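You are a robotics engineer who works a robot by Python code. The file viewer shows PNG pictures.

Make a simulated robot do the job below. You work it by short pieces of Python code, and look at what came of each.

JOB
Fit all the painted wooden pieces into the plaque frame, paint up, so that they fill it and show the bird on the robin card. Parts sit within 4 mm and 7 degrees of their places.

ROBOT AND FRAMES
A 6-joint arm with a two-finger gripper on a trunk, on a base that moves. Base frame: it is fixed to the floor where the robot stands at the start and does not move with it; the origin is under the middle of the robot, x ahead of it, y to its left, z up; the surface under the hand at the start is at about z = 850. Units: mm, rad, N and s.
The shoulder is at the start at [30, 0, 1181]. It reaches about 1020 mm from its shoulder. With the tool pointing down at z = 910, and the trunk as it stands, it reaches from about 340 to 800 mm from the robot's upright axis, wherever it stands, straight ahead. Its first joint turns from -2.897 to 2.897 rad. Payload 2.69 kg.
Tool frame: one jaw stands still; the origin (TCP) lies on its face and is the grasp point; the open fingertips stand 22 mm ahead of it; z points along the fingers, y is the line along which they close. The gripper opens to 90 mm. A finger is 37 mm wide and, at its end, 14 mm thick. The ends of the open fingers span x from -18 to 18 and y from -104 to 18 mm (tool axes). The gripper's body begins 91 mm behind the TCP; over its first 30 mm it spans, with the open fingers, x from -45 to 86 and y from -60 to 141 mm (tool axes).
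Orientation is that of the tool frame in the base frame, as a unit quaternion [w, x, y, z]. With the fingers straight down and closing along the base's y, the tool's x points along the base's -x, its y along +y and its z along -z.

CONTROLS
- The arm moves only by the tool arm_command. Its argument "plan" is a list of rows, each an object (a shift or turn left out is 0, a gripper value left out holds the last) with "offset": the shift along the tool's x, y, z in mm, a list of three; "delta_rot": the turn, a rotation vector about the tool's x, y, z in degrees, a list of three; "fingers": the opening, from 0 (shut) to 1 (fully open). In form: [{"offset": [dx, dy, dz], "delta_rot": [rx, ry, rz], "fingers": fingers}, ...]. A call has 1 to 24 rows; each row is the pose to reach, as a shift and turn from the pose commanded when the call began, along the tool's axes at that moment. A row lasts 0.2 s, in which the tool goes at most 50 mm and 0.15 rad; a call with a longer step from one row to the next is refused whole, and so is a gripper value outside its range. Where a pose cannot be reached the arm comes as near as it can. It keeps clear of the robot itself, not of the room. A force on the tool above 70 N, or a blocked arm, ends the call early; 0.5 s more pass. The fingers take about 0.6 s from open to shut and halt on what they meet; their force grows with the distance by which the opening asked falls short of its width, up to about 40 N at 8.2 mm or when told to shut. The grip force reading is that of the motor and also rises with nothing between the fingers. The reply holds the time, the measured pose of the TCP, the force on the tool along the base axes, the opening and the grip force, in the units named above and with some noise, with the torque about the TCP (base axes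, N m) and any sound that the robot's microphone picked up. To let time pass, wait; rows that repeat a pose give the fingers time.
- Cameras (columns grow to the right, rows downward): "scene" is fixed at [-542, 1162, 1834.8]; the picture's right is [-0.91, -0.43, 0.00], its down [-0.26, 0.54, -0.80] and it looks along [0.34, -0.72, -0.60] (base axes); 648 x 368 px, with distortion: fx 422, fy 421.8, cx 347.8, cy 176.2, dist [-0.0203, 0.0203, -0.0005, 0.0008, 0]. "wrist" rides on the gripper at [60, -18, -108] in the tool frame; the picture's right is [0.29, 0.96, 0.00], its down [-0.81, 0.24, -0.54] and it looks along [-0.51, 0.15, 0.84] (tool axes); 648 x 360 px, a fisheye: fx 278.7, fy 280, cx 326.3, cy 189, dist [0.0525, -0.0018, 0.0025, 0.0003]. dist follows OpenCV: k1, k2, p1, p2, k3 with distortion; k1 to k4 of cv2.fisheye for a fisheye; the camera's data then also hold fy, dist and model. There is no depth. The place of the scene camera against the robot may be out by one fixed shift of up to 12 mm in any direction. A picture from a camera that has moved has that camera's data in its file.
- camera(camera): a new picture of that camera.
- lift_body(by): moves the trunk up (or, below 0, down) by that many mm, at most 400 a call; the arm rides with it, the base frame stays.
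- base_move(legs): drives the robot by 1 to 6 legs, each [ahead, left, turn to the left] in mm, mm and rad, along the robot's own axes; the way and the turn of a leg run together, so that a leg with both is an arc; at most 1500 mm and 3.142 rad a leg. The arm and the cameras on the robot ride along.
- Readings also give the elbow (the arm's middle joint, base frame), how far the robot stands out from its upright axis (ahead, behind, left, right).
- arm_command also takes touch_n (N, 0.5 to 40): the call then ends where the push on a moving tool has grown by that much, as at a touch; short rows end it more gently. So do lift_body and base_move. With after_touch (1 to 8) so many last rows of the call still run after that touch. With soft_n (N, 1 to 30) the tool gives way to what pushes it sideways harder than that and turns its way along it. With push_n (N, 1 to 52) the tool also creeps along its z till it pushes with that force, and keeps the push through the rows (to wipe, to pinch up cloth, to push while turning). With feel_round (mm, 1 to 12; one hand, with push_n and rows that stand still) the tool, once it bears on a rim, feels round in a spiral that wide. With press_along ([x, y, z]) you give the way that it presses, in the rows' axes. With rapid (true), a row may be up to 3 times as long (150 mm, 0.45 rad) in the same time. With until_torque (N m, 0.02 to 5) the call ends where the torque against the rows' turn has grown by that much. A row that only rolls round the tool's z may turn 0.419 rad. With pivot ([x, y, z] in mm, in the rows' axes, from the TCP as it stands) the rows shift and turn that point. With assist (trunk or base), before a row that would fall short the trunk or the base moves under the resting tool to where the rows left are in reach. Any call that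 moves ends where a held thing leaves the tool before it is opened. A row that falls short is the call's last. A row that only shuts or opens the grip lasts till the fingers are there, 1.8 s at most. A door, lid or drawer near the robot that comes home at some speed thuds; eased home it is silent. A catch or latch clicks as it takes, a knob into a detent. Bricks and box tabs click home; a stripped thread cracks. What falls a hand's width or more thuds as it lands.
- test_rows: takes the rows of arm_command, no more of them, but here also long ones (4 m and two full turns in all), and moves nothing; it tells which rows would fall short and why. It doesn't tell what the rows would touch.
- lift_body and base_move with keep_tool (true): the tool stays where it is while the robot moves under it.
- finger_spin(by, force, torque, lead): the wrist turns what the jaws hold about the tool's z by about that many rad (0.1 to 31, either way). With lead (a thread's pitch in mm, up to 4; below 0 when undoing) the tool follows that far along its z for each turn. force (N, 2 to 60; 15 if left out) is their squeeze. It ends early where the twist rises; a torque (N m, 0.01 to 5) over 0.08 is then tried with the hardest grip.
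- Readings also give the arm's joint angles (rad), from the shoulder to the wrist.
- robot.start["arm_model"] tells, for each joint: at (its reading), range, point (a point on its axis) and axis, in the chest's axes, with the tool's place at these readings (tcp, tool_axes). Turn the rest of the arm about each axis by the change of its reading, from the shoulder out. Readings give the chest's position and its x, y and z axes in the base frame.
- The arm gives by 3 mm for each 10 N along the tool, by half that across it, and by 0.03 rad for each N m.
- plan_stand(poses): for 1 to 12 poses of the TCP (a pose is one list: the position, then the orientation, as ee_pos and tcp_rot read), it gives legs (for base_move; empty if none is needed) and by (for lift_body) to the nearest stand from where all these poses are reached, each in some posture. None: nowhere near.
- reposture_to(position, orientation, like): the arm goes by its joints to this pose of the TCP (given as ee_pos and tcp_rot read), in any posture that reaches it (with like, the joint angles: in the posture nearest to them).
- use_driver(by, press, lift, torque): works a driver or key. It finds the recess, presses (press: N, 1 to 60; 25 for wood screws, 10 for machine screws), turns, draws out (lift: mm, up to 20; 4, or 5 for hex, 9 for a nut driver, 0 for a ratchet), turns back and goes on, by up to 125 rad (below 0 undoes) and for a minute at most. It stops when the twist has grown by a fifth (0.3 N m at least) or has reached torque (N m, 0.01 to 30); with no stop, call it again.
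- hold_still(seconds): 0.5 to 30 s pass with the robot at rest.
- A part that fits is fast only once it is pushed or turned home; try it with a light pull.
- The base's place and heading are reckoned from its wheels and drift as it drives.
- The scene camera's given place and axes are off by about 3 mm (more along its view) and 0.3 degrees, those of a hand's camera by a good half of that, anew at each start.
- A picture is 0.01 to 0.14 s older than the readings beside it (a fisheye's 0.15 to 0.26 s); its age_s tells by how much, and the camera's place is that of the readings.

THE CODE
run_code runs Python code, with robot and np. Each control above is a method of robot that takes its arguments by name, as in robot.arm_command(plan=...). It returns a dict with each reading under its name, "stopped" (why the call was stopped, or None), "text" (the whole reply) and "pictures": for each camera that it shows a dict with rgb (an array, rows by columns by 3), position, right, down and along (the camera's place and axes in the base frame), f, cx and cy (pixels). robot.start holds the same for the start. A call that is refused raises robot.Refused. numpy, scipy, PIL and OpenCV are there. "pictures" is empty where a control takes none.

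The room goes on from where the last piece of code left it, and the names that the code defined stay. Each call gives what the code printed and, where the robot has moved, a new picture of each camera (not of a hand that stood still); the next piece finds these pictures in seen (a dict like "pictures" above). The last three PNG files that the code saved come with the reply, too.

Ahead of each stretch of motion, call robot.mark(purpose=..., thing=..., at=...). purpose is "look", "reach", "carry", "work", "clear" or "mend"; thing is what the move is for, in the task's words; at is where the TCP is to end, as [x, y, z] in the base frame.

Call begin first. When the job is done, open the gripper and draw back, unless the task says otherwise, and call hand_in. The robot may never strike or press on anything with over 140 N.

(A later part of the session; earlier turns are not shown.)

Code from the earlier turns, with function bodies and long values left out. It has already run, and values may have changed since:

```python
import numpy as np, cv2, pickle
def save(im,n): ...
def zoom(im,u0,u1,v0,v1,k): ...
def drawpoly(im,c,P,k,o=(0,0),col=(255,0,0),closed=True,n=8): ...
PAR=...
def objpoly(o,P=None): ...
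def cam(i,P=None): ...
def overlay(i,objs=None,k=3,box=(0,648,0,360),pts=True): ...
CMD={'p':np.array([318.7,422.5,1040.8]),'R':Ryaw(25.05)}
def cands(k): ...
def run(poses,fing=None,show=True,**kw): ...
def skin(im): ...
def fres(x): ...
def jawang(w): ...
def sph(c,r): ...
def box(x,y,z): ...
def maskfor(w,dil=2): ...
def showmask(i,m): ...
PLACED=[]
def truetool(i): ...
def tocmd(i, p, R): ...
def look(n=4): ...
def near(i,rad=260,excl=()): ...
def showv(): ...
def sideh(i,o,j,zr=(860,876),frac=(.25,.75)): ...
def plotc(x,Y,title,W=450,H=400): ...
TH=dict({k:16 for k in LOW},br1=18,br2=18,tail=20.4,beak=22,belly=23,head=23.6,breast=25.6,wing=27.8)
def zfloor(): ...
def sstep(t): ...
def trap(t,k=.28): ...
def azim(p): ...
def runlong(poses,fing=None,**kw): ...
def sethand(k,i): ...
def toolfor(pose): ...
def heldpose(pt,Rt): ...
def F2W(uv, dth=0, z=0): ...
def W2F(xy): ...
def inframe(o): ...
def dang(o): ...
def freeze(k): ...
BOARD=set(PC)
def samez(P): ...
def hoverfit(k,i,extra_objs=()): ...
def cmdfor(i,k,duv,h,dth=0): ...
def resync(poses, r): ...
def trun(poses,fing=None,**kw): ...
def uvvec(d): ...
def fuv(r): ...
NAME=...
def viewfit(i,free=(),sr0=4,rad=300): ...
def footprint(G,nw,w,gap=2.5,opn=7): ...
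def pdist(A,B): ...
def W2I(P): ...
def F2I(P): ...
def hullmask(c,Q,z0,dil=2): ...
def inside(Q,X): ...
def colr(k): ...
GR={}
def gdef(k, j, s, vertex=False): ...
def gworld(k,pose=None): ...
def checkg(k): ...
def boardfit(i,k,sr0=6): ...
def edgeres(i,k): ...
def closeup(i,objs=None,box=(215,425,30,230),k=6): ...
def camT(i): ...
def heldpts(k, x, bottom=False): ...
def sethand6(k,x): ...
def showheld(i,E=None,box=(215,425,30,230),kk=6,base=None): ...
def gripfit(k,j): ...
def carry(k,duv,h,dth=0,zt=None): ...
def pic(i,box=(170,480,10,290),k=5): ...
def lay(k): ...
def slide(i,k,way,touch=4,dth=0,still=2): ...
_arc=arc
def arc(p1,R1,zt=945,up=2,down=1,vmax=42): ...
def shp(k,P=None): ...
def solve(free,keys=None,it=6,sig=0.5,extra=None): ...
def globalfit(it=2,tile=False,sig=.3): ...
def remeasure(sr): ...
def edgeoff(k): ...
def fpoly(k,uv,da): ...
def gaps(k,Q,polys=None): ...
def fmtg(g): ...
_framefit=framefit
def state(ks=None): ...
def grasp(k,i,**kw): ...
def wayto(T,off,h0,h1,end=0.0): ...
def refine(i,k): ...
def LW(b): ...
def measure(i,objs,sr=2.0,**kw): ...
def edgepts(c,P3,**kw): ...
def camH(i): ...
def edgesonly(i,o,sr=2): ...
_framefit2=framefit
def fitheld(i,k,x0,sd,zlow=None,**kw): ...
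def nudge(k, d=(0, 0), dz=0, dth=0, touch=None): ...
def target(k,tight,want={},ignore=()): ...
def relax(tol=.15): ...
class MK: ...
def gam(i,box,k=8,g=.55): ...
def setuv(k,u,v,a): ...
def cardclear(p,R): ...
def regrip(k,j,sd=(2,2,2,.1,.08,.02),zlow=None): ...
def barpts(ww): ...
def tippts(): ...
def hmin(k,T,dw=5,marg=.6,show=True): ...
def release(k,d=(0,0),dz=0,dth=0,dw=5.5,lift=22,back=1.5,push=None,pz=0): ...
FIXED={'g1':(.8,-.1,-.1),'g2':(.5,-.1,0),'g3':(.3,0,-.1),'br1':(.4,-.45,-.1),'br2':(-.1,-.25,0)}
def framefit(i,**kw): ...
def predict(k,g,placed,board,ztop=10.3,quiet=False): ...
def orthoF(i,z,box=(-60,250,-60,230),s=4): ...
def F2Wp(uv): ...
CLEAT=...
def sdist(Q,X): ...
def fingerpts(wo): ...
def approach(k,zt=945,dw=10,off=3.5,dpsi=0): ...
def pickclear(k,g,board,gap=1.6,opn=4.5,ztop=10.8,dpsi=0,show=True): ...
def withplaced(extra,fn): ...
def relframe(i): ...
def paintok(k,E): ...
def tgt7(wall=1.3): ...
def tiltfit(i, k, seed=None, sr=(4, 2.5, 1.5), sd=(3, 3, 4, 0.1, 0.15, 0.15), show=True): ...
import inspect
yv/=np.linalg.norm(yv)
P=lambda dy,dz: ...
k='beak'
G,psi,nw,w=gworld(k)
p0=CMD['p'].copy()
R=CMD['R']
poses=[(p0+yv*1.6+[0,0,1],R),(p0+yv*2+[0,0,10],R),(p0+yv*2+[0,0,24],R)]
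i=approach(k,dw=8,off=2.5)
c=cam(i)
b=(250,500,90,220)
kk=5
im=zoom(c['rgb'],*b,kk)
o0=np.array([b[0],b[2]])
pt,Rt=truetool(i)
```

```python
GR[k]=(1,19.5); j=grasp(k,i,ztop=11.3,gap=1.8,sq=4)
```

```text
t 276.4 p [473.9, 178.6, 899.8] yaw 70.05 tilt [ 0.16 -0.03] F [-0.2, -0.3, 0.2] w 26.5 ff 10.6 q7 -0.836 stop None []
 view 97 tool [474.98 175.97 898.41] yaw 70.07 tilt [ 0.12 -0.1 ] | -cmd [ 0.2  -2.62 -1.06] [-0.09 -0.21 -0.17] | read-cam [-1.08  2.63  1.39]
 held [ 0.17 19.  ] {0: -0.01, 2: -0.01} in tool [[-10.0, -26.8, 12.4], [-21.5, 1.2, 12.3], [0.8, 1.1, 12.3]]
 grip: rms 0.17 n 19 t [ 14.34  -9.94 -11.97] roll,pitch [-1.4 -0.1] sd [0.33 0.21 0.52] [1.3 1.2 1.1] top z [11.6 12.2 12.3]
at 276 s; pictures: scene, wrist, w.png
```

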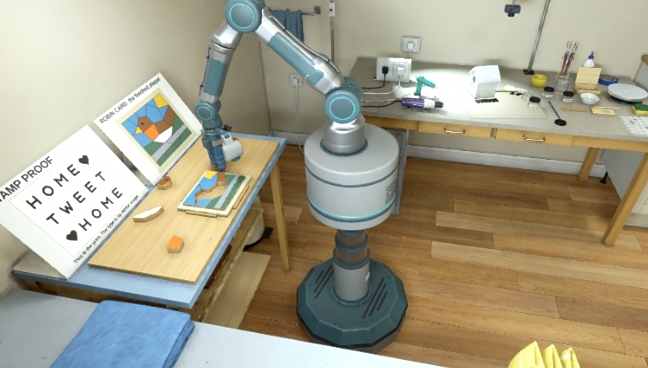

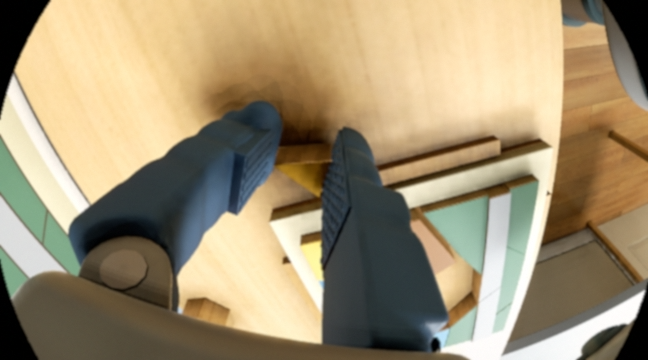

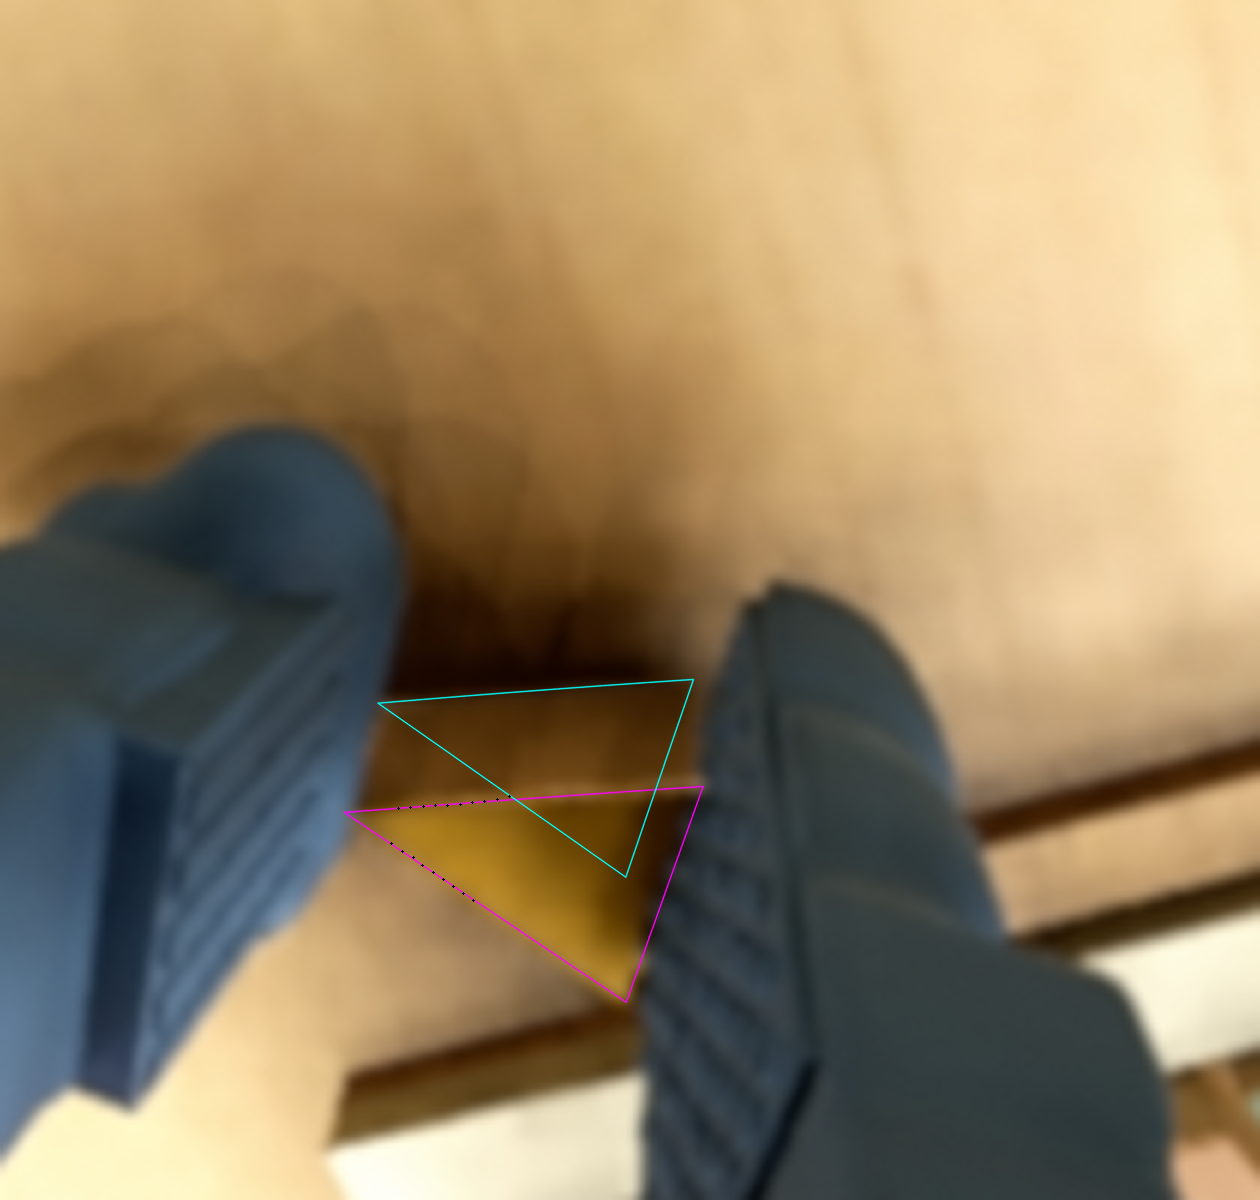

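```python
T=np.array([-1.5,1.25,-.15]); print(fmtg(gaps(k,fpoly(k,T[:2],T[2]))))
hm=hmin(k,T,marg=.5)
i=carry(k,T[:2]+[4,0],20,T[2]); pic(i)
```

```text
0-s1:0.8/0.7 2-s2:0.5/0.4
 hmin moving 2.5 (s1) fixed 7.5 (s3)
t 281.5 p [426.1, 365.8, 923.8] yaw -164.94 tilt [ 0.02 -0.11] F [0.3, -0.2, -0.4] w 26.5 ff 9.7 q7 -2.653 stop None []
 view 98 tool [427.13 368.53 923.62] yaw -164.85 tilt [ 0.2  -0.16] | -cmd [ 0.34  0.44 -1.73] [-0.16 -0.2  -0.36] | read-cam [-1.03 -2.73  0.18]
 frame fit [  0.5 713. ] dv [ 0.7 -1.3  0.5] [-0.03  0.07 -0.22]
  g1 [ 0.9 -0. ] -0.1°(35); g2 [ 0.6 -0. ] 0.0°(6); br1 [ 0.5 -0.4] -0.1°(87); br2 [-0.  -0.2] 0.0°(18); g4 [ 0.5 -0.3] -0.2°(36); g5 [ 1.1 -0.1] 0.0°(15); s1 [0.1 0.1] -0.2°(39); s2 [0.2 2.5] -0.1°(51); s3 [-2.2  2.6] 0.1°(37); s4 [-2.1  3. ] -0.3°(59); s6 [0.6 2.7] -0.2°(20); sun [0.8 2.9] -0.2°(77); tail [0.8 3.3] 0.0°(89); s5 [-0.1  2.7] -0.5°(26)
  held beak rms 0.24 n 23 slip [ 0.05 -0.17  0.02] roll,pitch [-0.6 -0.4] | underside uv [3.4  1.76] ang -0.76 above floor 18.9
  gaps 0-s1:3.2/2.9 2-s2:2.0/1.6
at 282 s; pictures: scene, wrist, w.png
```

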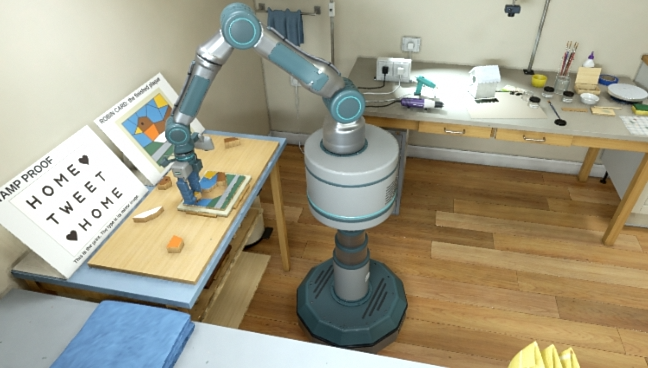

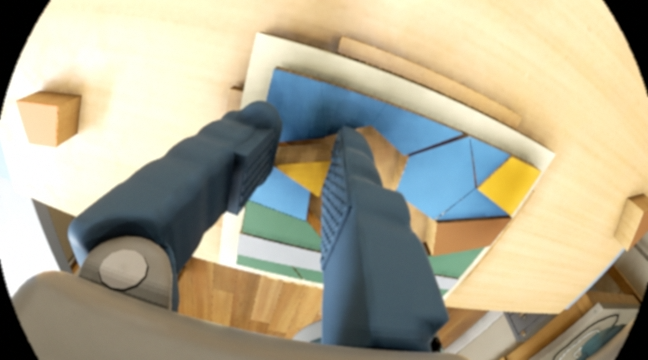

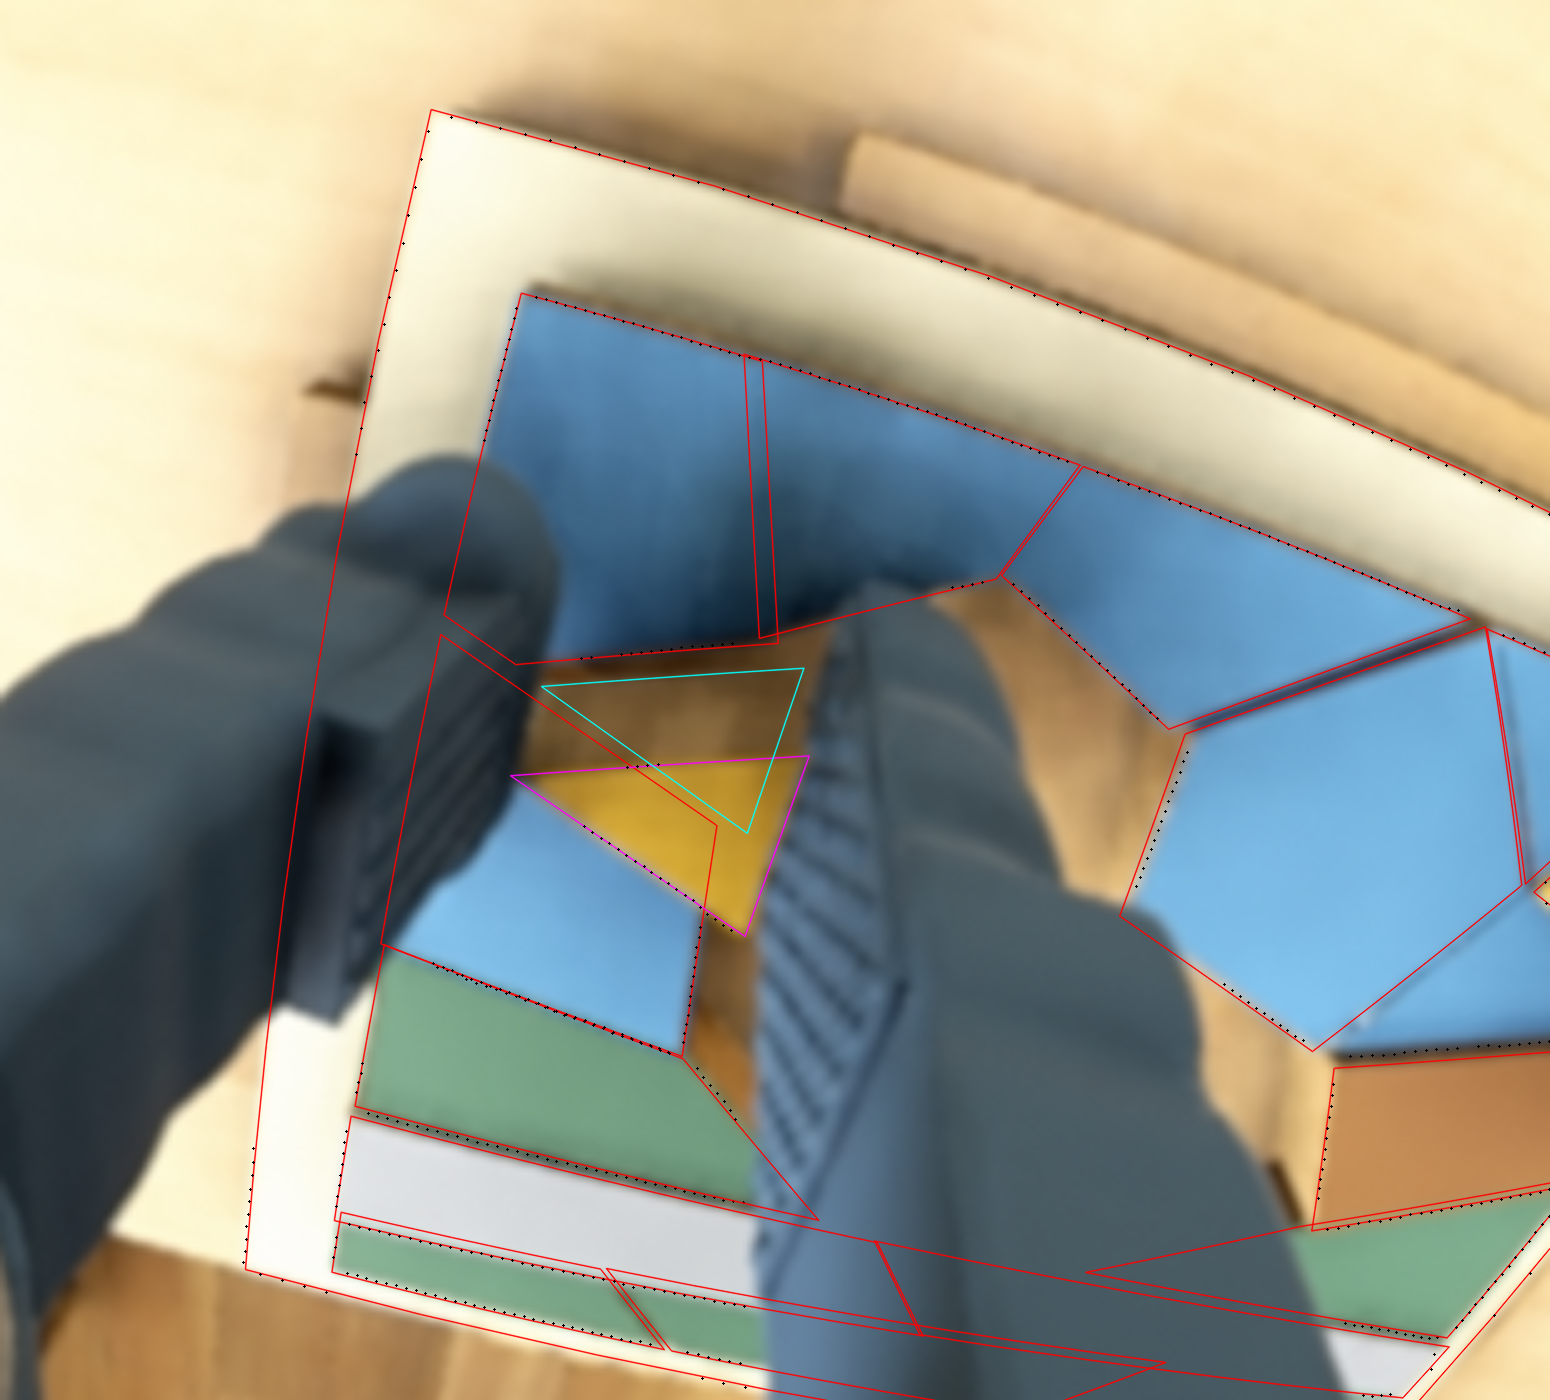

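```python
hm=hmin(k,T,marg=.8); print(hm)
T=np.array([-1.2,1.0,-.15])
i=slide(i,k,[((3,1.1),16.5,T[2]),((2.8,1.0),13,T[2]),((2.2,1),10,T[2]),((.8,1),hm+.4,T[2]),((-.6,1),hm,T[2]),(T[:2],hm,T[2])],touch=3,still=1); pic(i)
```

```text
hmin moving 2.6 (s1) fixed 7.6 (s2)
8.440945087702449
t 283.1 p [424.6, 372.1, 913.4] yaw -164.02 tilt [-0.16  0.32] F [0.5, -0.5, -0.1] w 26.5 ff 9.6 q7 -2.676 stop None []
  F uvz [ 0.61  0.36 -0.1 ] T [0.01, -0.01, -0.01]
 view 99 tool [427.03 372.33 913.86] yaw -164.12 tilt [-0.18  0.18] | -cmd [ 2.02 -0.18 -0.96] [-0.01  0.06 -0.24] | read-cam [-2.43 -0.23 -0.46]
 frame fit [  0.53 714.  ] dv [-0.8 -0.8 -0.8] [-0.04 -0.02 -0.15]
  g1 [ 0.9 -0. ] -0.1°(36); g2 [ 0.6 -0. ] 0.0°(5); br1 [ 0.5 -0.4] -0.1°(85); br2 [-0.  -0.2] 0.0°(22); g4 [ 0.5 -0.3] -0.2°(43); g5 [ 1.1 -0.1] 0.0°(16); s1 [0.1 0.1] -0.2°(48); s2 [0.2 2.5] -0.1°(36); s3 [-2.2  2.5] -0.0°(39); s4 [-1.8  2.8] -0.3°(60); s6 [0.6 2.7] -0.2°(19); sun [0.8 2.9] -0.2°(79); tail [0.8 3.3] 0.0°(81); s5 [-0.1  2.7] -0.5°(29)
  held beak rms 0.08 n 21 slip [-0.03 -0.06 -0.02] roll,pitch [-1.3 -0.5] | underside uv [-1.17  1.26] ang 0.03 above floor 7.7
  gaps 0-s1:0.9/0.9 2-s2:0.5/0.6
at 283 s; pictures: scene, wrist, w.png
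```

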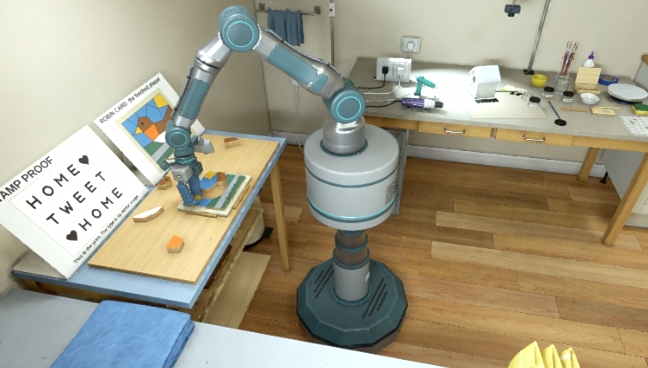

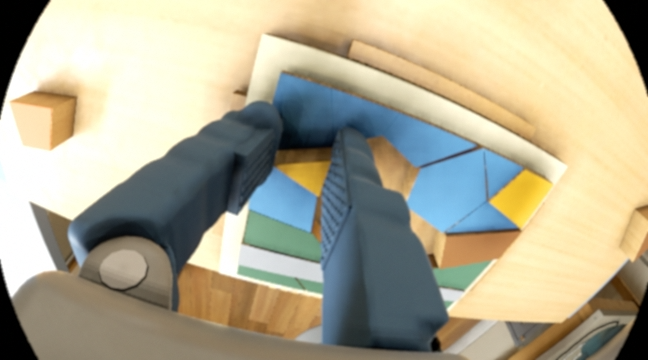

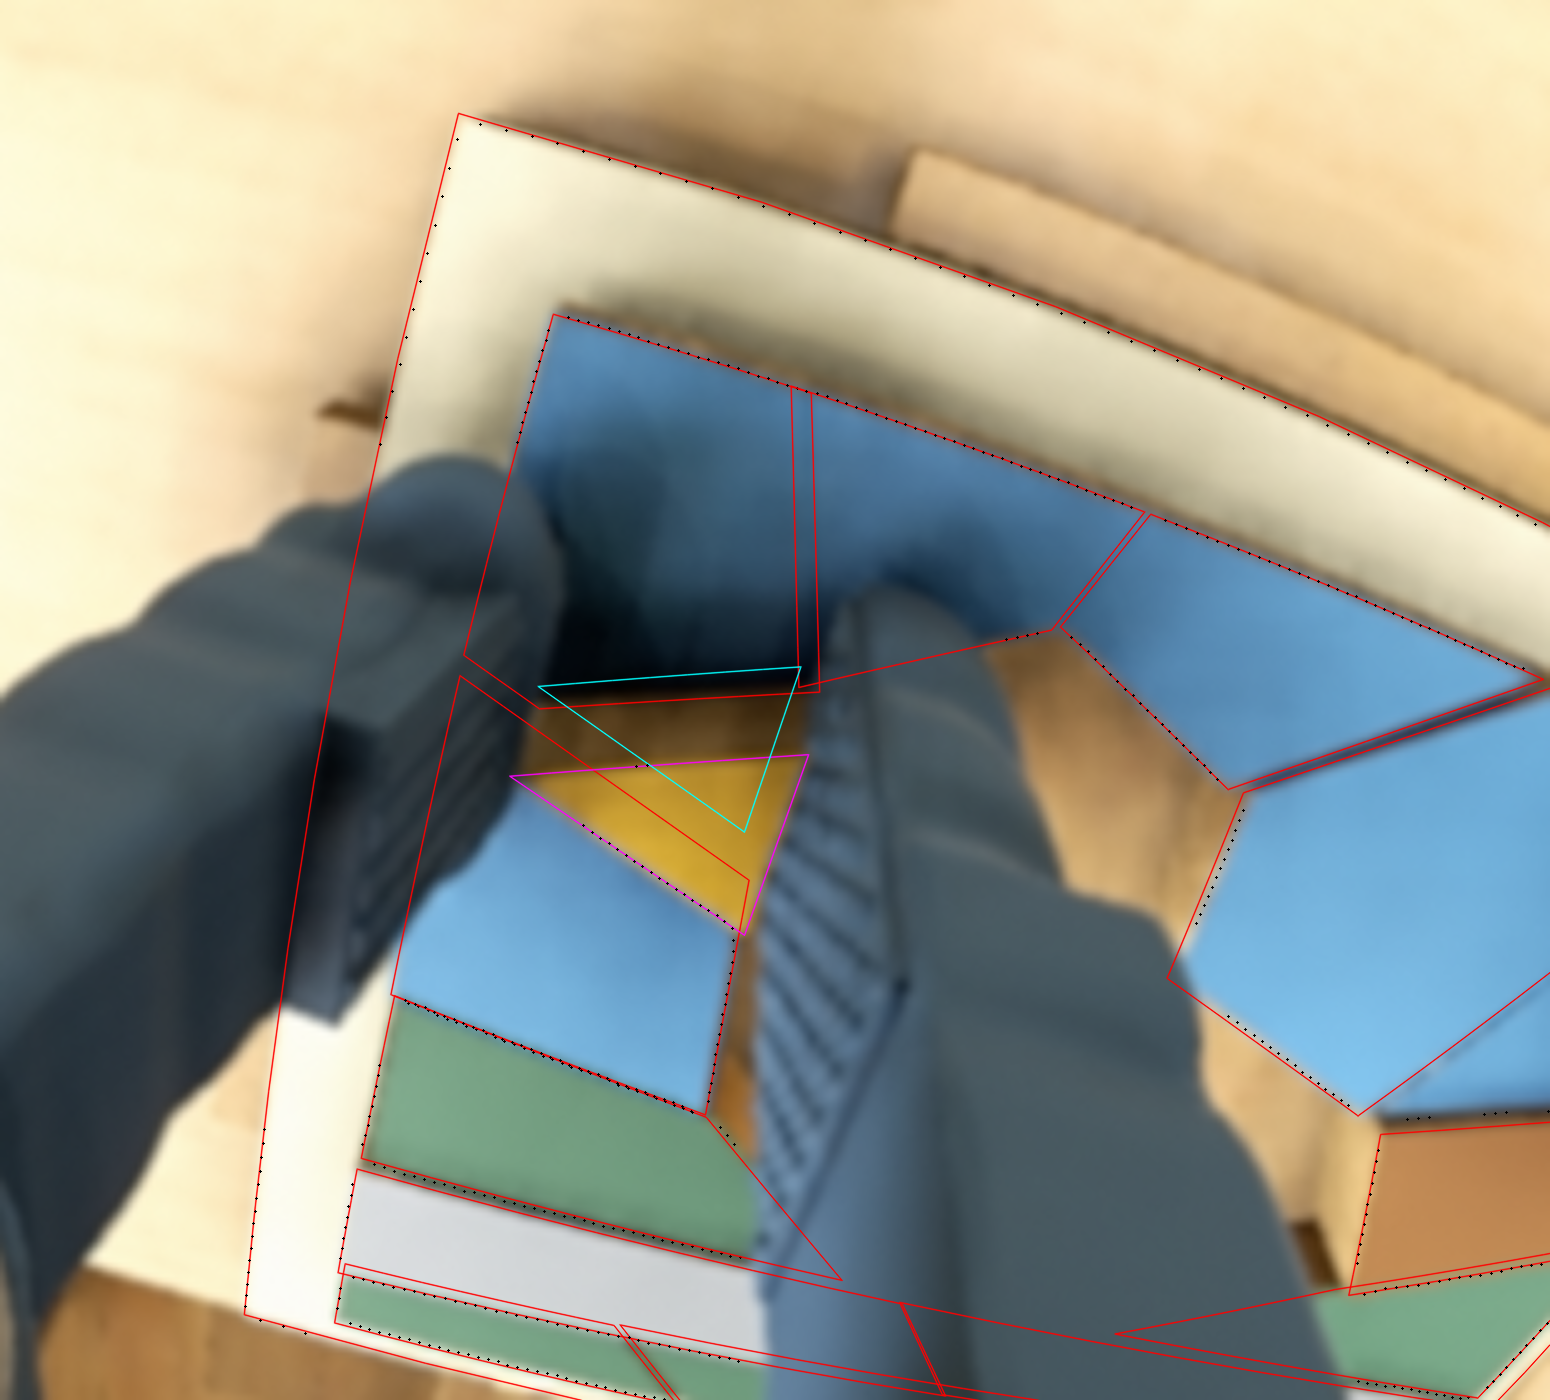

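```python
i=release(k,dw=5,lift=22); pic(i); state(['beak','s5']); x=tiltfit(i,k,np.array([-1.5,1.2,0]),show=False)
```

```text
t 284.9 p [425.8, 368.9, 936.8] yaw -164.02 tilt [-0.26  0.2 ] F [-0.7, 0.0, -0.5] w 31.3 ff 0.1 q7 -2.677 stop None []
 view 100 tool [427.16 371.65 936.23] yaw -164.15 tilt [-0.21  0.28] | -cmd [ 1.73  0.58 -0.59] [ 0.09  0.08 -0.27] | read-cam [-1.36 -2.75  0.57]
 frame fit [  0.51 782.  ] dv [-0.3 -1.3 -1.4] [-0.15 -0.09 -0.09]
  g1 [ 0.9 -0. ] -0.1°(33); g2 [ 0.6 -0. ] 0.0°(5); br1 [ 0.5 -0.4] -0.1°(80); br2 [-0.  -0.2] 0.0°(19); g4 [ 0.5 -0.3] -0.2°(44); g5 [ 1.1 -0.1] 0.0°(16); s1 [0.1 0.1] -0.2°(48); s2 [0.2 2.5] -0.1°(40); s3 [-2.1  2.4] -0.1°(41); s4 [-1.7  2.8] -0.3°(56); s6 [0.6 2.7] -0.2°(19); sun [0.8 2.9] -0.2°(75); tail [0.8 3.3] 0.0°(87); s5 [-0.1  2.7] -0.5°(28); beak [-2.   1.5] 0.1°(59)
 frame fit [  0.51 780.  ] dv [-0.3 -1.3 -1.4] [-0.16 -0.09 -0.09]
  g1 [ 0.9 -0. ] -0.1°(33); g2 [ 0.6 -0. ] 0.0°(5); br1 [ 0.5 -0.4] -0.1°(80); br2 [-0.  -0.2] 0.0°(19); g4 [ 0.5 -0.3] -0.2°(44); g5 [ 1.1 -0.1] 0.0°(16); s1 [0.1 0.1] -0.2°(47); s2 [0.2 2.5] -0.1°(40); s3 [-2.   2.4] -0.1°(41); s4 [-1.6  2.8] -0.3°(56); s6 [0.6 2.7] -0.2°(19); sun [0.8 2.9] -0.2°(75); tail [0.8 3.3] 0.0°(87); s5 [-0.1  2.7] -0.5°(28); beak [-2.2  1.5] 0.1°(58)
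   beak [-2.2  1.5] 0.1° 0-s1:0.7/0.8 2-s2:-0.1/-0.0
   s5 [-0.1  2.7] -0.5° 1-s7:0.7/0.4 2-s6:0.6/0.2 3-s4:1.3/0.9
beak uv [-2.3  2.8] ang -0.8 corner heights over nominal [3.8 2.1 1.7] rms 0.16 [22 15 22] sd z 1.2
at 285 s; pictures: scene, wrist, w.png
```

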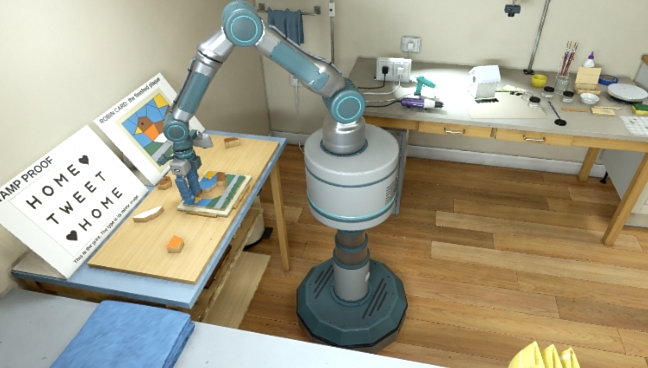

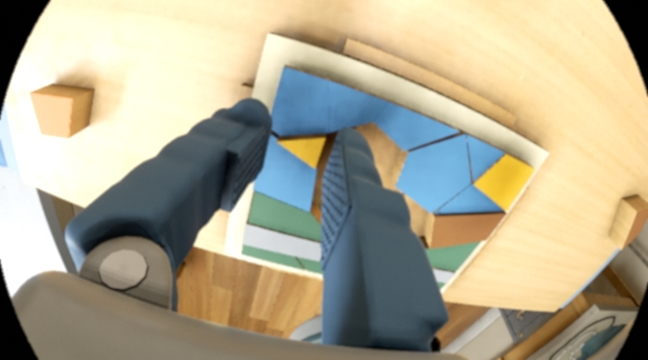

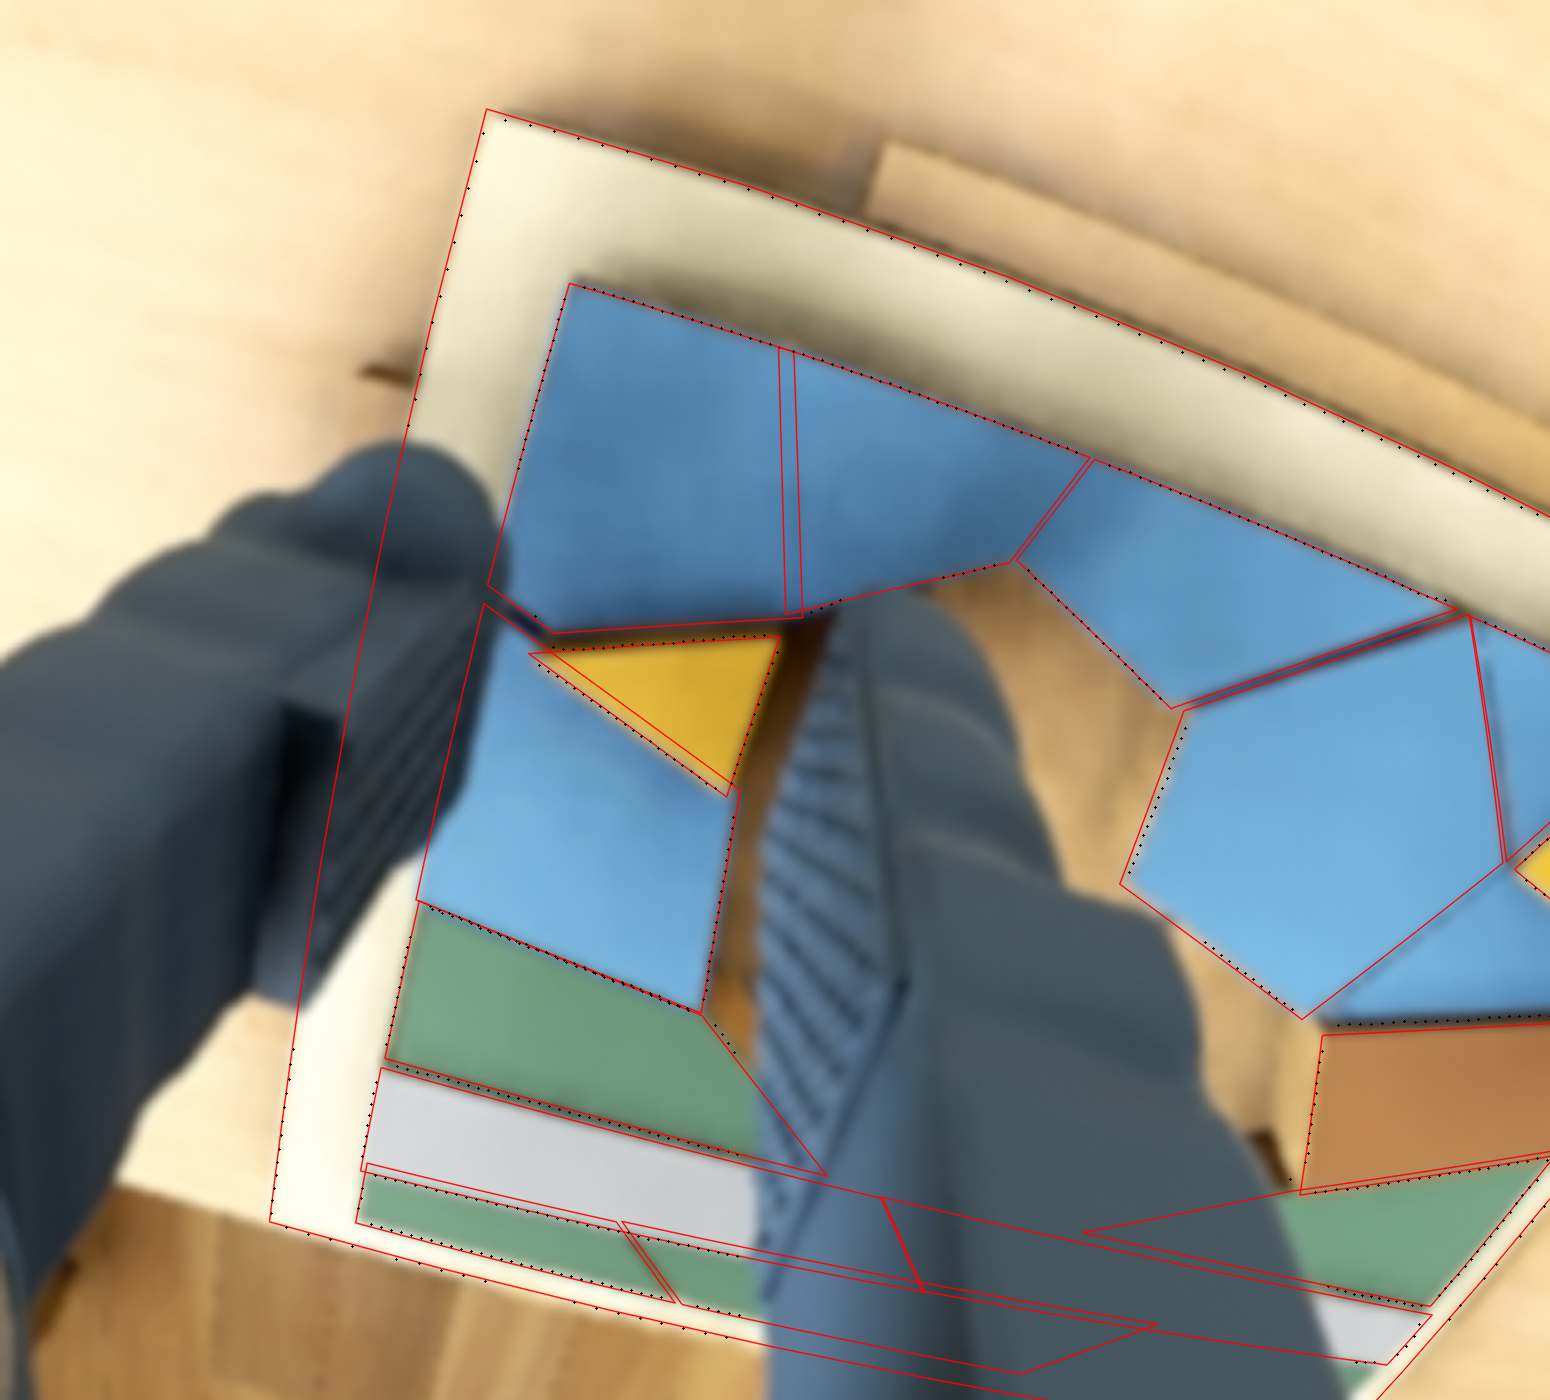

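```python
setuv('s5',.5,2.7,-.4); FIXED['s5']=(.5,2.7,-.4)
for k_ in ('belly','head','wing','breast'): cands(k_)
print(BOARD,TH)
for g in [(0,10),(0,16),(0,22),(2,30),(2,45),(3,18),(3,10),(0,16,True),(2,45,True)]:
    predict('belly',g,PLACED,BOARD,ztop=11)
```

```text
belly 0 C1 C3 len 42 cen s 20 [('D3', 72, (19.3)), ('D2', 7, (26.7)), ('D1', -29, (24.6))] pick yaw 65 place yaw 104 az 44
belly 1 C3 D3 len 36 cen s -11 [('C1', -35, (22.8)), ('D2', -14, (41.1)), ('D1', -46, (59.0))] pick yaw 98 place yaw 137 az 44
belly 2 D3 D2 len 65 cen s 51 [('C1', 69, (27.3)), ('C3', 27, (22.6)), ('D1', 100, (6.1))] pick yaw -121 place yaw -83 az 44
belly 3 D2 D1 len 36 cen s -12 [('C1', 9, (26.2)), ('C3', -33, (28.6)), ('D3', -64, (10.9))] pick yaw -112 place yaw -73 az 44
belly 4 D1 C1 len 38 cen s 44 [('C3', 70, (27.3)), ('D3', 80, (61.5)), ('D2', 26, (25.1))] pick yaw 24 place yaw 63 az 44
head 0 E1 E2 len 52 cen s 25 [('F4', 49, (25.7)), ('F3', 23, (37.1)), ('F2', 0, (22.1))] pick yaw -76 place yaw 104 az 30
head 1 E2 F4 len 26 cen s 19 [('E1', 6, (51.8)), ('F3', 40, (24.8)), ('F2', 28, (49.3))] pick yaw 21 place yaw -159 az 30
head 2 F4 F3 len 29 cen s 18 [('E1', 35, (43.0)), ('E2', -13, (22.3)), ('F2', 44, (22.8))] pick yaw 81 place yaw -99 az 30
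head 3 F3 F2 len 27 cen s 10 [('E1', 39, (18.6)), ('E2', -4, (47.3)), ('F4', -16, (24.1))] pick yaw 137 place yaw -43 az 30
head 4 F2 E1 len 22 cen s 7 [('E2', 22, (52.2)), ('F4', -3, (49.2)), ('F3', -15, (22.9))] pick yaw -166 place yaw 15 az 30
wing 0 D2 D3 len 64 cen s 28 [('E3', 45, (28.1)), ('E2', 7, (34.4))] pick yaw 53 place yaw 97 az 2
wing 1 D3 E3 len 34 cen s 32 [('D2', 35, (53.4)), ('E2', 60, (28.6))] pick yaw 177 place yaw -140 az 2
wing 2 E3 E2 len 39 cen s 15 [('D2', 40, (35.1)), ('D3', -23, (24.7))] pick yaw -136 place yaw -93 az 2
wing 3 E2 D2 len 35 cen s 15 [('D3', 22, (62.7)), ('E3', -1, (39.0))] pick yaw -48 place yaw -5 az 2
breast 0 D1 D2 len 36 cen s 20 [('E2', 49, (33.5)), ('E1', -4, (36.4))] pick yaw 111 place yaw 108 az 60
breast 1 D2 E2 len 36 cen s 12 [('D1', -13, (33.4)), ('E1', 19, (50.2))] pick yaw -180 place yaw 176 az 60
breast 2 E2 E1 len 53 cen s 28 [('D1', 47, (36.1)), ('D2', 11, (34.2))] pick yaw -72 place yaw -75 az 60
breast 3 E1 D1 len 37 cen s 20 [('D2', 40, (35.7)), ('E2', 8, (52.3))] pick yaw 27 place yaw 24 az 60
{'head', 'wing', 'belly', 'breast'} {'g1': 16, 'g2': 16, 'g3': 16, 'g4': 16, 'g5': 16, 's1': 16, 's2': 16, 's3': 16, 's4': 16, 's5': 16, 's6': 16, 's7': 16, 'sun': 18, 'br1': 18, 'br2': 18, 'tail': 20.2, 'beak': 22, 'belly': 22.1, 'head': 23.6, 'breast': 25.6, 'wing': 27.8}
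belly  (0, 10)        w 27 | pick r 726 q7  -20 fixed fo 81 moving fo 91 card 33 | place q7  -63 turn  -43 h moving -11.9 floor fixed 10.7 br1
belly  (0, 16)        w 27 | pick r 720 q7  -20 fixed fo 75 moving fo 86 card 37 | place q7  -64 turn  -44 h moving -11.9 floor fixed 10.7 br1
belly  (0, 22)        w 26 | pick r 715 q7  -20 fixed fo 69 moving fo 82 card 41 | place q7  -65 turn  -44 h moving -12.0 floor fixed 10.7 br2
belly  (2, 30)        w 24 | pick r 704 q7  164 fixed fo 60 moving fo 49 card 47 | place q7  119 turn  -45 h moving 5.9 br2 fixed -7.3 floor
belly  (2, 45)        w 26 | pick r 719 q7  164 fixed fo 73 moving fo 64 card 36 | place q7  120 turn  -44 h moving 6.0 br2 fixed -7.3 floor
belly  (3, 18)        w 26 | pick r 754 q7  156 fixed fo 109 moving fo 94 card 1 | place q7  114 turn  -41 h moving 6.0 br1 fixed 5.7 s1
belly  (3, 10)        w 27 | pick r 747 q7  155 fixed fo 102 moving fo 86 card 5 | place q7  113 turn  -42 h moving 6.1 br1 fixed -7.3 floor
belly  (0, 16, True)  w 27 | pick r 730 q7  158 fixed fo 85 moving fo 70 card 20 | place q7  115 turn  -43 h moving 6.1 br2 fixed -7.3 floor
belly  (2, 45, True)  w 26 | pick r 712 q7  -14 fixed fo 67 moving fo 74 card 48 | place q7  -58 turn  -45 h moving -12.0 floor fixed 10.7 br2
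at 285 s; pictures: none, as the robot has not moved
```

```python
for g in [(0,23),(0,25),(0,23,True)]: predict('head',g,PLACED,BOARD,ztop=11)
pl=PLACED+['head']
for g in [(2,45),(2,50),(2,55),(3,5)]: predict('belly',g,pl,BOARD,ztop=11)
pl=pl+['belly']
for g in [(2,22),(2,18),(3,15),(3,18),(3,22),(0,20),(0,10),(0,22,True)]: predict('wing',g,pl,BOARD,ztop=11)
for g in [(2,32),(2,28),(0,18),(3,18),(3,10),(1,18),(2,28,True)]: predict('breast',g,pl+['wing'],BOARD,ztop=11)
```

```text
head   (0, 23)        w 37 | pick r 704 q7  106 fixed fo 129 moving fo 64 card -31 | place q7  -64 turn -170 h moving 2.7 s3 fixed -8.8 floor
head   (0, 25)        w 37 | pick r 704 q7  106 fixed fo 129 moving fo 64 card -31 | place q7  -65 turn -170 h moving 2.7 s3 fixed -8.8 floor
head   (0, 23, True)  w 37 | pick r 668 q7  -74 fixed fo 73 moving fo 133 card 9 | place q7  114 turn  188 h moving -13.3 floor fixed 7.2 s4
belly  (2, 45)        w 26 | pick r 719 q7  164 fixed fo 73 moving fo 64 card 36 | place q7  120 turn  -44 h moving 6.0 br2 fixed -7.3 floor
belly  (2, 50)        w 26 | pick r 723 q7  164 fixed fo 78 moving fo 69 card 33 | place q7  121 turn  -44 h moving 6.0 br2 fixed -7.3 floor
belly  (2, 55)        w 27 | pick r 728 q7  165 fixed fo 82 moving fo 74 card 29 | place q7  121 turn  -43 h moving 6.1 br2 fixed -7.3 floor
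belly  (3, 5)         w 27 | pick r 742 q7  155 fixed fo 97 moving fo 81 card 8 | place q7  113 turn  -42 h moving 6.1 br2 fixed -7.3 floor
wing   (2, 22)        w 34 | pick r 569 q7  137 fixed fo 208 moving fo 154 card 134 | place q7  128 turn   -9 h moving 4.6 belly fixed 7.6 head
wing   (2, 18)        w 33 | pick r 566 q7  137 fixed fo 209 moving fo 156 card 138 | place q7  128 turn  -10 h moving 4.6 belly fixed 3.0 s5
wing   (3, 15)        w 63 | pick r 572 q7   52 fixed fo 170 moving fo 208 card 86 | place q7   43 turn   -9 h moving -1.2 tail fixed 9.9 head
wing   (3, 18)        w 63 | pick r 570 q7   52 fixed fo 168 moving fo 205 card 87 | place q7   43 turn   -9 h moving -1.2 tail fixed 8.7 head
wing   (3, 22)        w 63 | pick r 568 q7   52 fixed fo 164 moving fo 202 card 89 | place q7   43 turn   -9 h moving -1.2 tail fixed 7.2 belly
wing   (0, 20)        w 34 | pick r 547 q7  -50 fixed fo 163 moving fo 209 card 125 | place q7  -59 turn  -10 h moving 6.1 head fixed 9.1 belly
wing   (0, 10)        w 34 | pick r 553 q7  -49 fixed fo 157 moving fo 204 card 117 | place q7  -58 turn   -9 h moving 6.1 head fixed 9.1 belly
wing   (0, 22, True)  w 34 | pick r 572 q7  128 fixed fo 206 moving fo 158 card 116 | place q7  119 turn   -9 h moving 4.6 belly fixed 7.6 head
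breast (2, 32)        w 36 | pick r 674 q7  130 fixed belly 146 moving fo 140 card 164 | place q7  115 turn  -15 h moving 6.8 belly fixed 12.8 head
breast (2, 28)        w 36 | pick r 672 q7  130 fixed belly 143 moving fo 136 card 164 | place q7  115 turn  -15 h moving 6.8 belly fixed 12.8 head
breast (0, 18)        w 36 | pick r 646 q7  -51 fixed fo 141 moving belly 139 card 202 | place q7  -66 turn  -15 h moving 8.3 head fixed 11.3 belly
breast (3, 18)        w 52 | pick r 673 q7   33 fixed fo 180 moving fo 102 card 226 | place q7   19 turn  -14 h moving 11.1 wing fixed 5.2 s1
breast (3, 10)        w 52 | pick r 680 q7   33 fixed belly 181 moving fo 104 card 218 | place q7   19 turn  -14 h moving 11.1 wing fixed 10.5 beak
breast (1, 18)        w 50 | pick r 644 q7 -122 fixed fo 117 moving belly 172 card 221 | place q7 -138 turn  -16 h moving 5.9 head fixed 17.0 wing
breast (2, 28, True)  w 36 | pick r 645 q7  -48 fixed fo 141 moving belly 137 card 203 | place q7  -63 turn  -15 h moving 8.3 head fixed 11.3 belly
at 285 s; pictures: none, as the robot has not moved
```

```python
FIXED['beak']=(-2.2,1.5,.1)
k='head'; GR[k]=(0,23,True)
pickclear(k,GR[k],BOARD,2,6,11)
i=approach(k,dw=8,off=3); refine(i,k); save(overlay(i),'w.png')
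```

```text
head (0, 23, True) 0 w 37.1 q7 -74 moving [('rim', 140.0)] fixed [('farcleat', 69.2), ('rim', 73.2)]
t 288.8 p [574.2, 332.6, 923.9] yaw 103.97 tilt [ 0. -0.] F [-0.1, -0.1, 0.8] w 45.3 ff 0.1 q7 -1.265 stop None []
 view 101 tool [574.78 332.46 923.9 ] yaw 103.97 tilt [-0.12  0.04] | -cmd [ 0.69 -3.48 -0.82] [0.04 0.12 0.09] | read-cam [-0.58  0.14 -0.  ]
 fit [   0.3 1714. ] head pts 65 edge res mm {0: 0.06, 1: -0.08, 2: 0.14, 4: -0.02} moved [-0.04  0.04  0.09] dv [ 0.5 -0.3 -0.2]
 in tool [[19.2, -39.9, 34.6], [-33.0, -40.1, 34.7], [-29.9, -14.4, 34.7], [-3.5, -2.9, 34.7], [19.3, -17.8, 34.6]]
 global [   0.23 9090.  ] fd [190.01 152.1  220.68 183.06] head {0: 0.02, 1: -0.01, 2: 0.04, 4: -0.0} top 24.0 edge off [[0.1, 0.3], [-0.4, -0.4], [-0.1, 0.2], [0.4, -0.2], [-0.5, -0.5]]
at 289 s; pictures: scene, wrist, w.png
```

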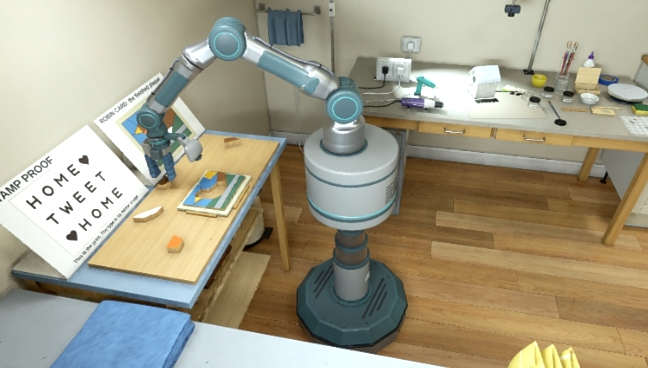

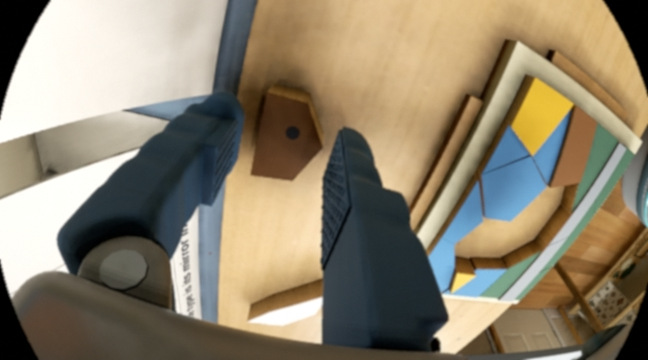

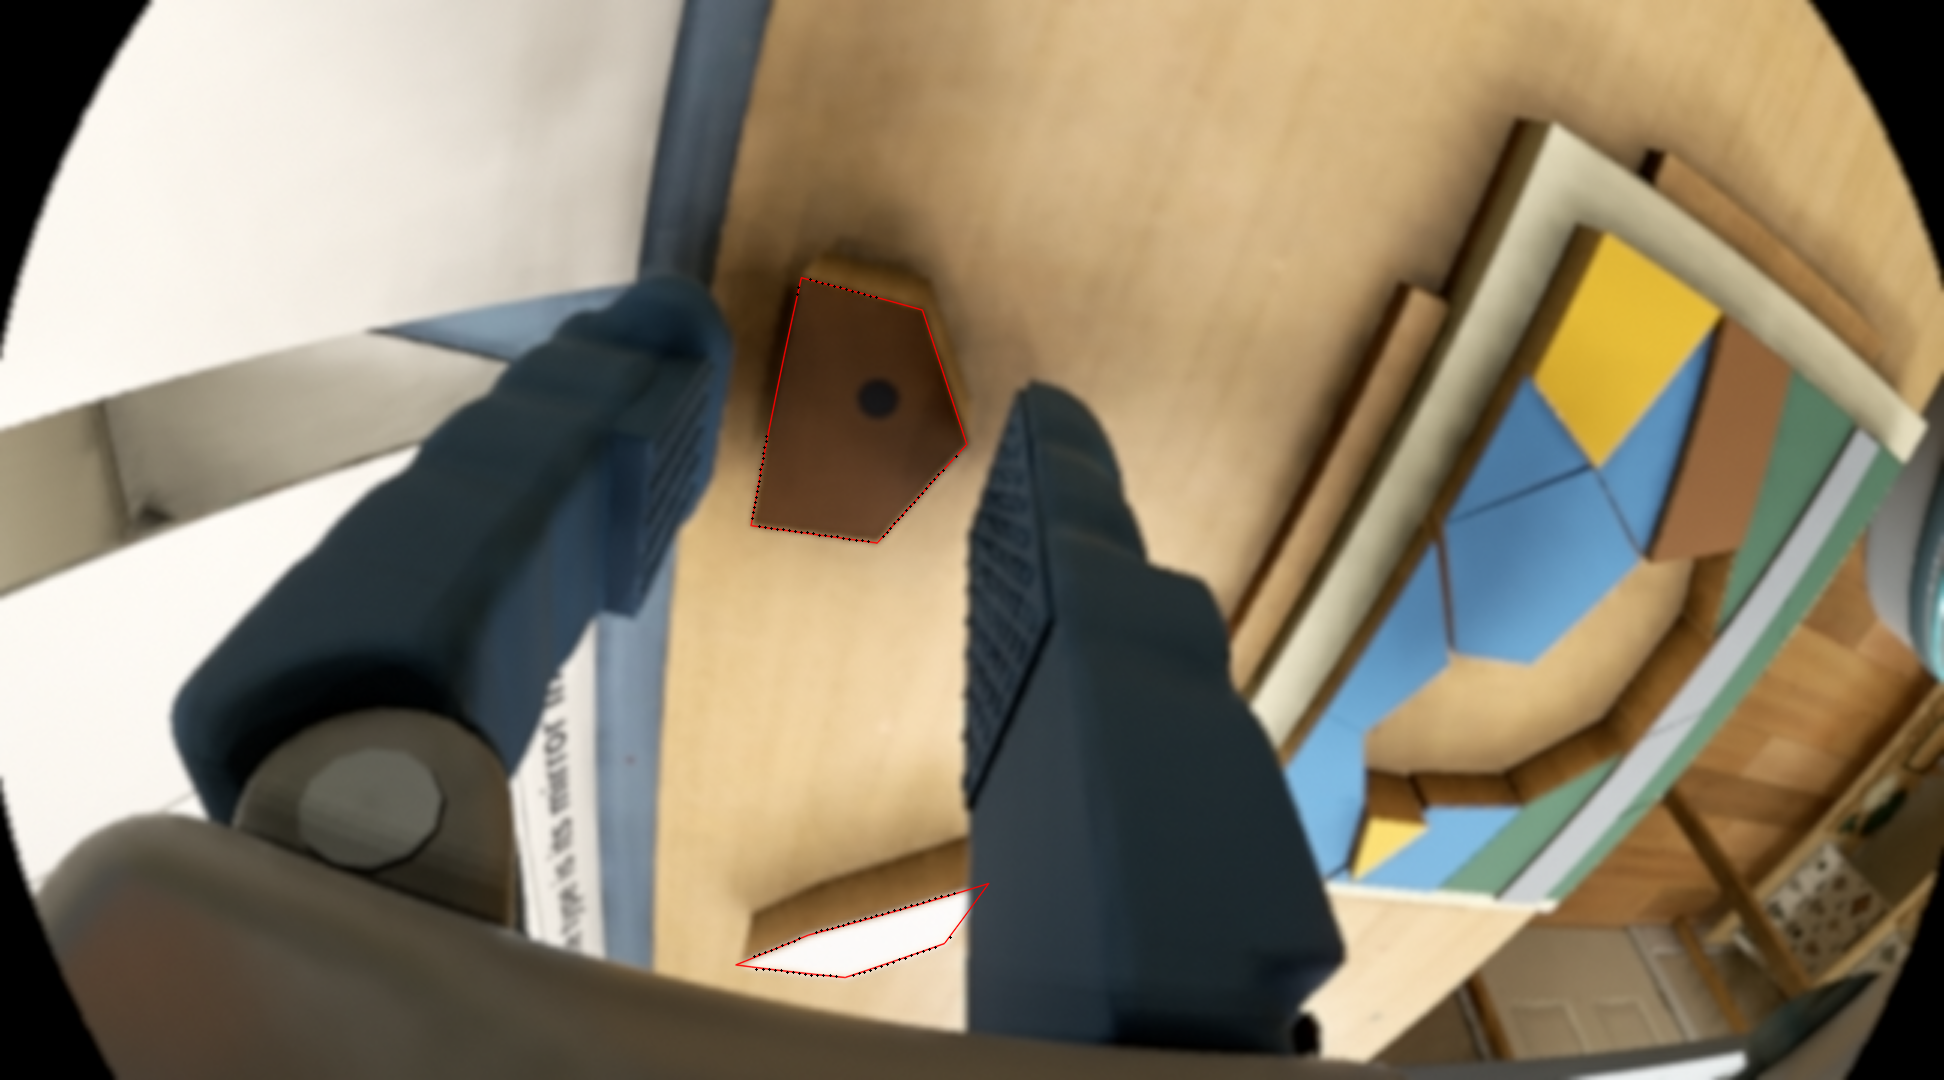

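```python
TH['head']=24
save(zoom(cam(i)['rgb'],420,540,190,310,9),'z.png')
j=grasp(k,i,ztop=11.3,gap=2,sq=4)
```

```text
t 291.0 p [573.5, 338.1, 901.4] yaw 103.65 tilt [-0.02  0.16] F [-0.3, -0.6, 2.5] w 35.7 ff 15.6 q7 -1.251 stop None []
 view 102 tool [575.8  337.16 901.04] yaw 103.54 tilt [0.05 0.07] | -cmd [ 1.89 -2.73 -0.33] [ 0.09  0.07 -0.13] | read-cam [-2.3   0.94  0.36]
 held [ 0.2 41. ] {0: 0.05, 1: 0.07, 2: -0.01, 4: 0.17} in tool [[24.1, -36.2, 12.1], [-28.2, -36.3, 12.2], [-24.7, -10.4, 12.1], [1.4, 0.9, 12.1], [24.2, -14.0, 12.1]]
 grip: rms 0.10 n 45 t [ -2.7  -23.27 -11.66] roll,pitch [-1.6 -0. ] sd [0.19 0.23 0.44] [0.5 0.9 0.5] top z [11.3 11.3 12.  12.3 11.9]
at 291 s; pictures: scene, wrist, z.png, w.png
```

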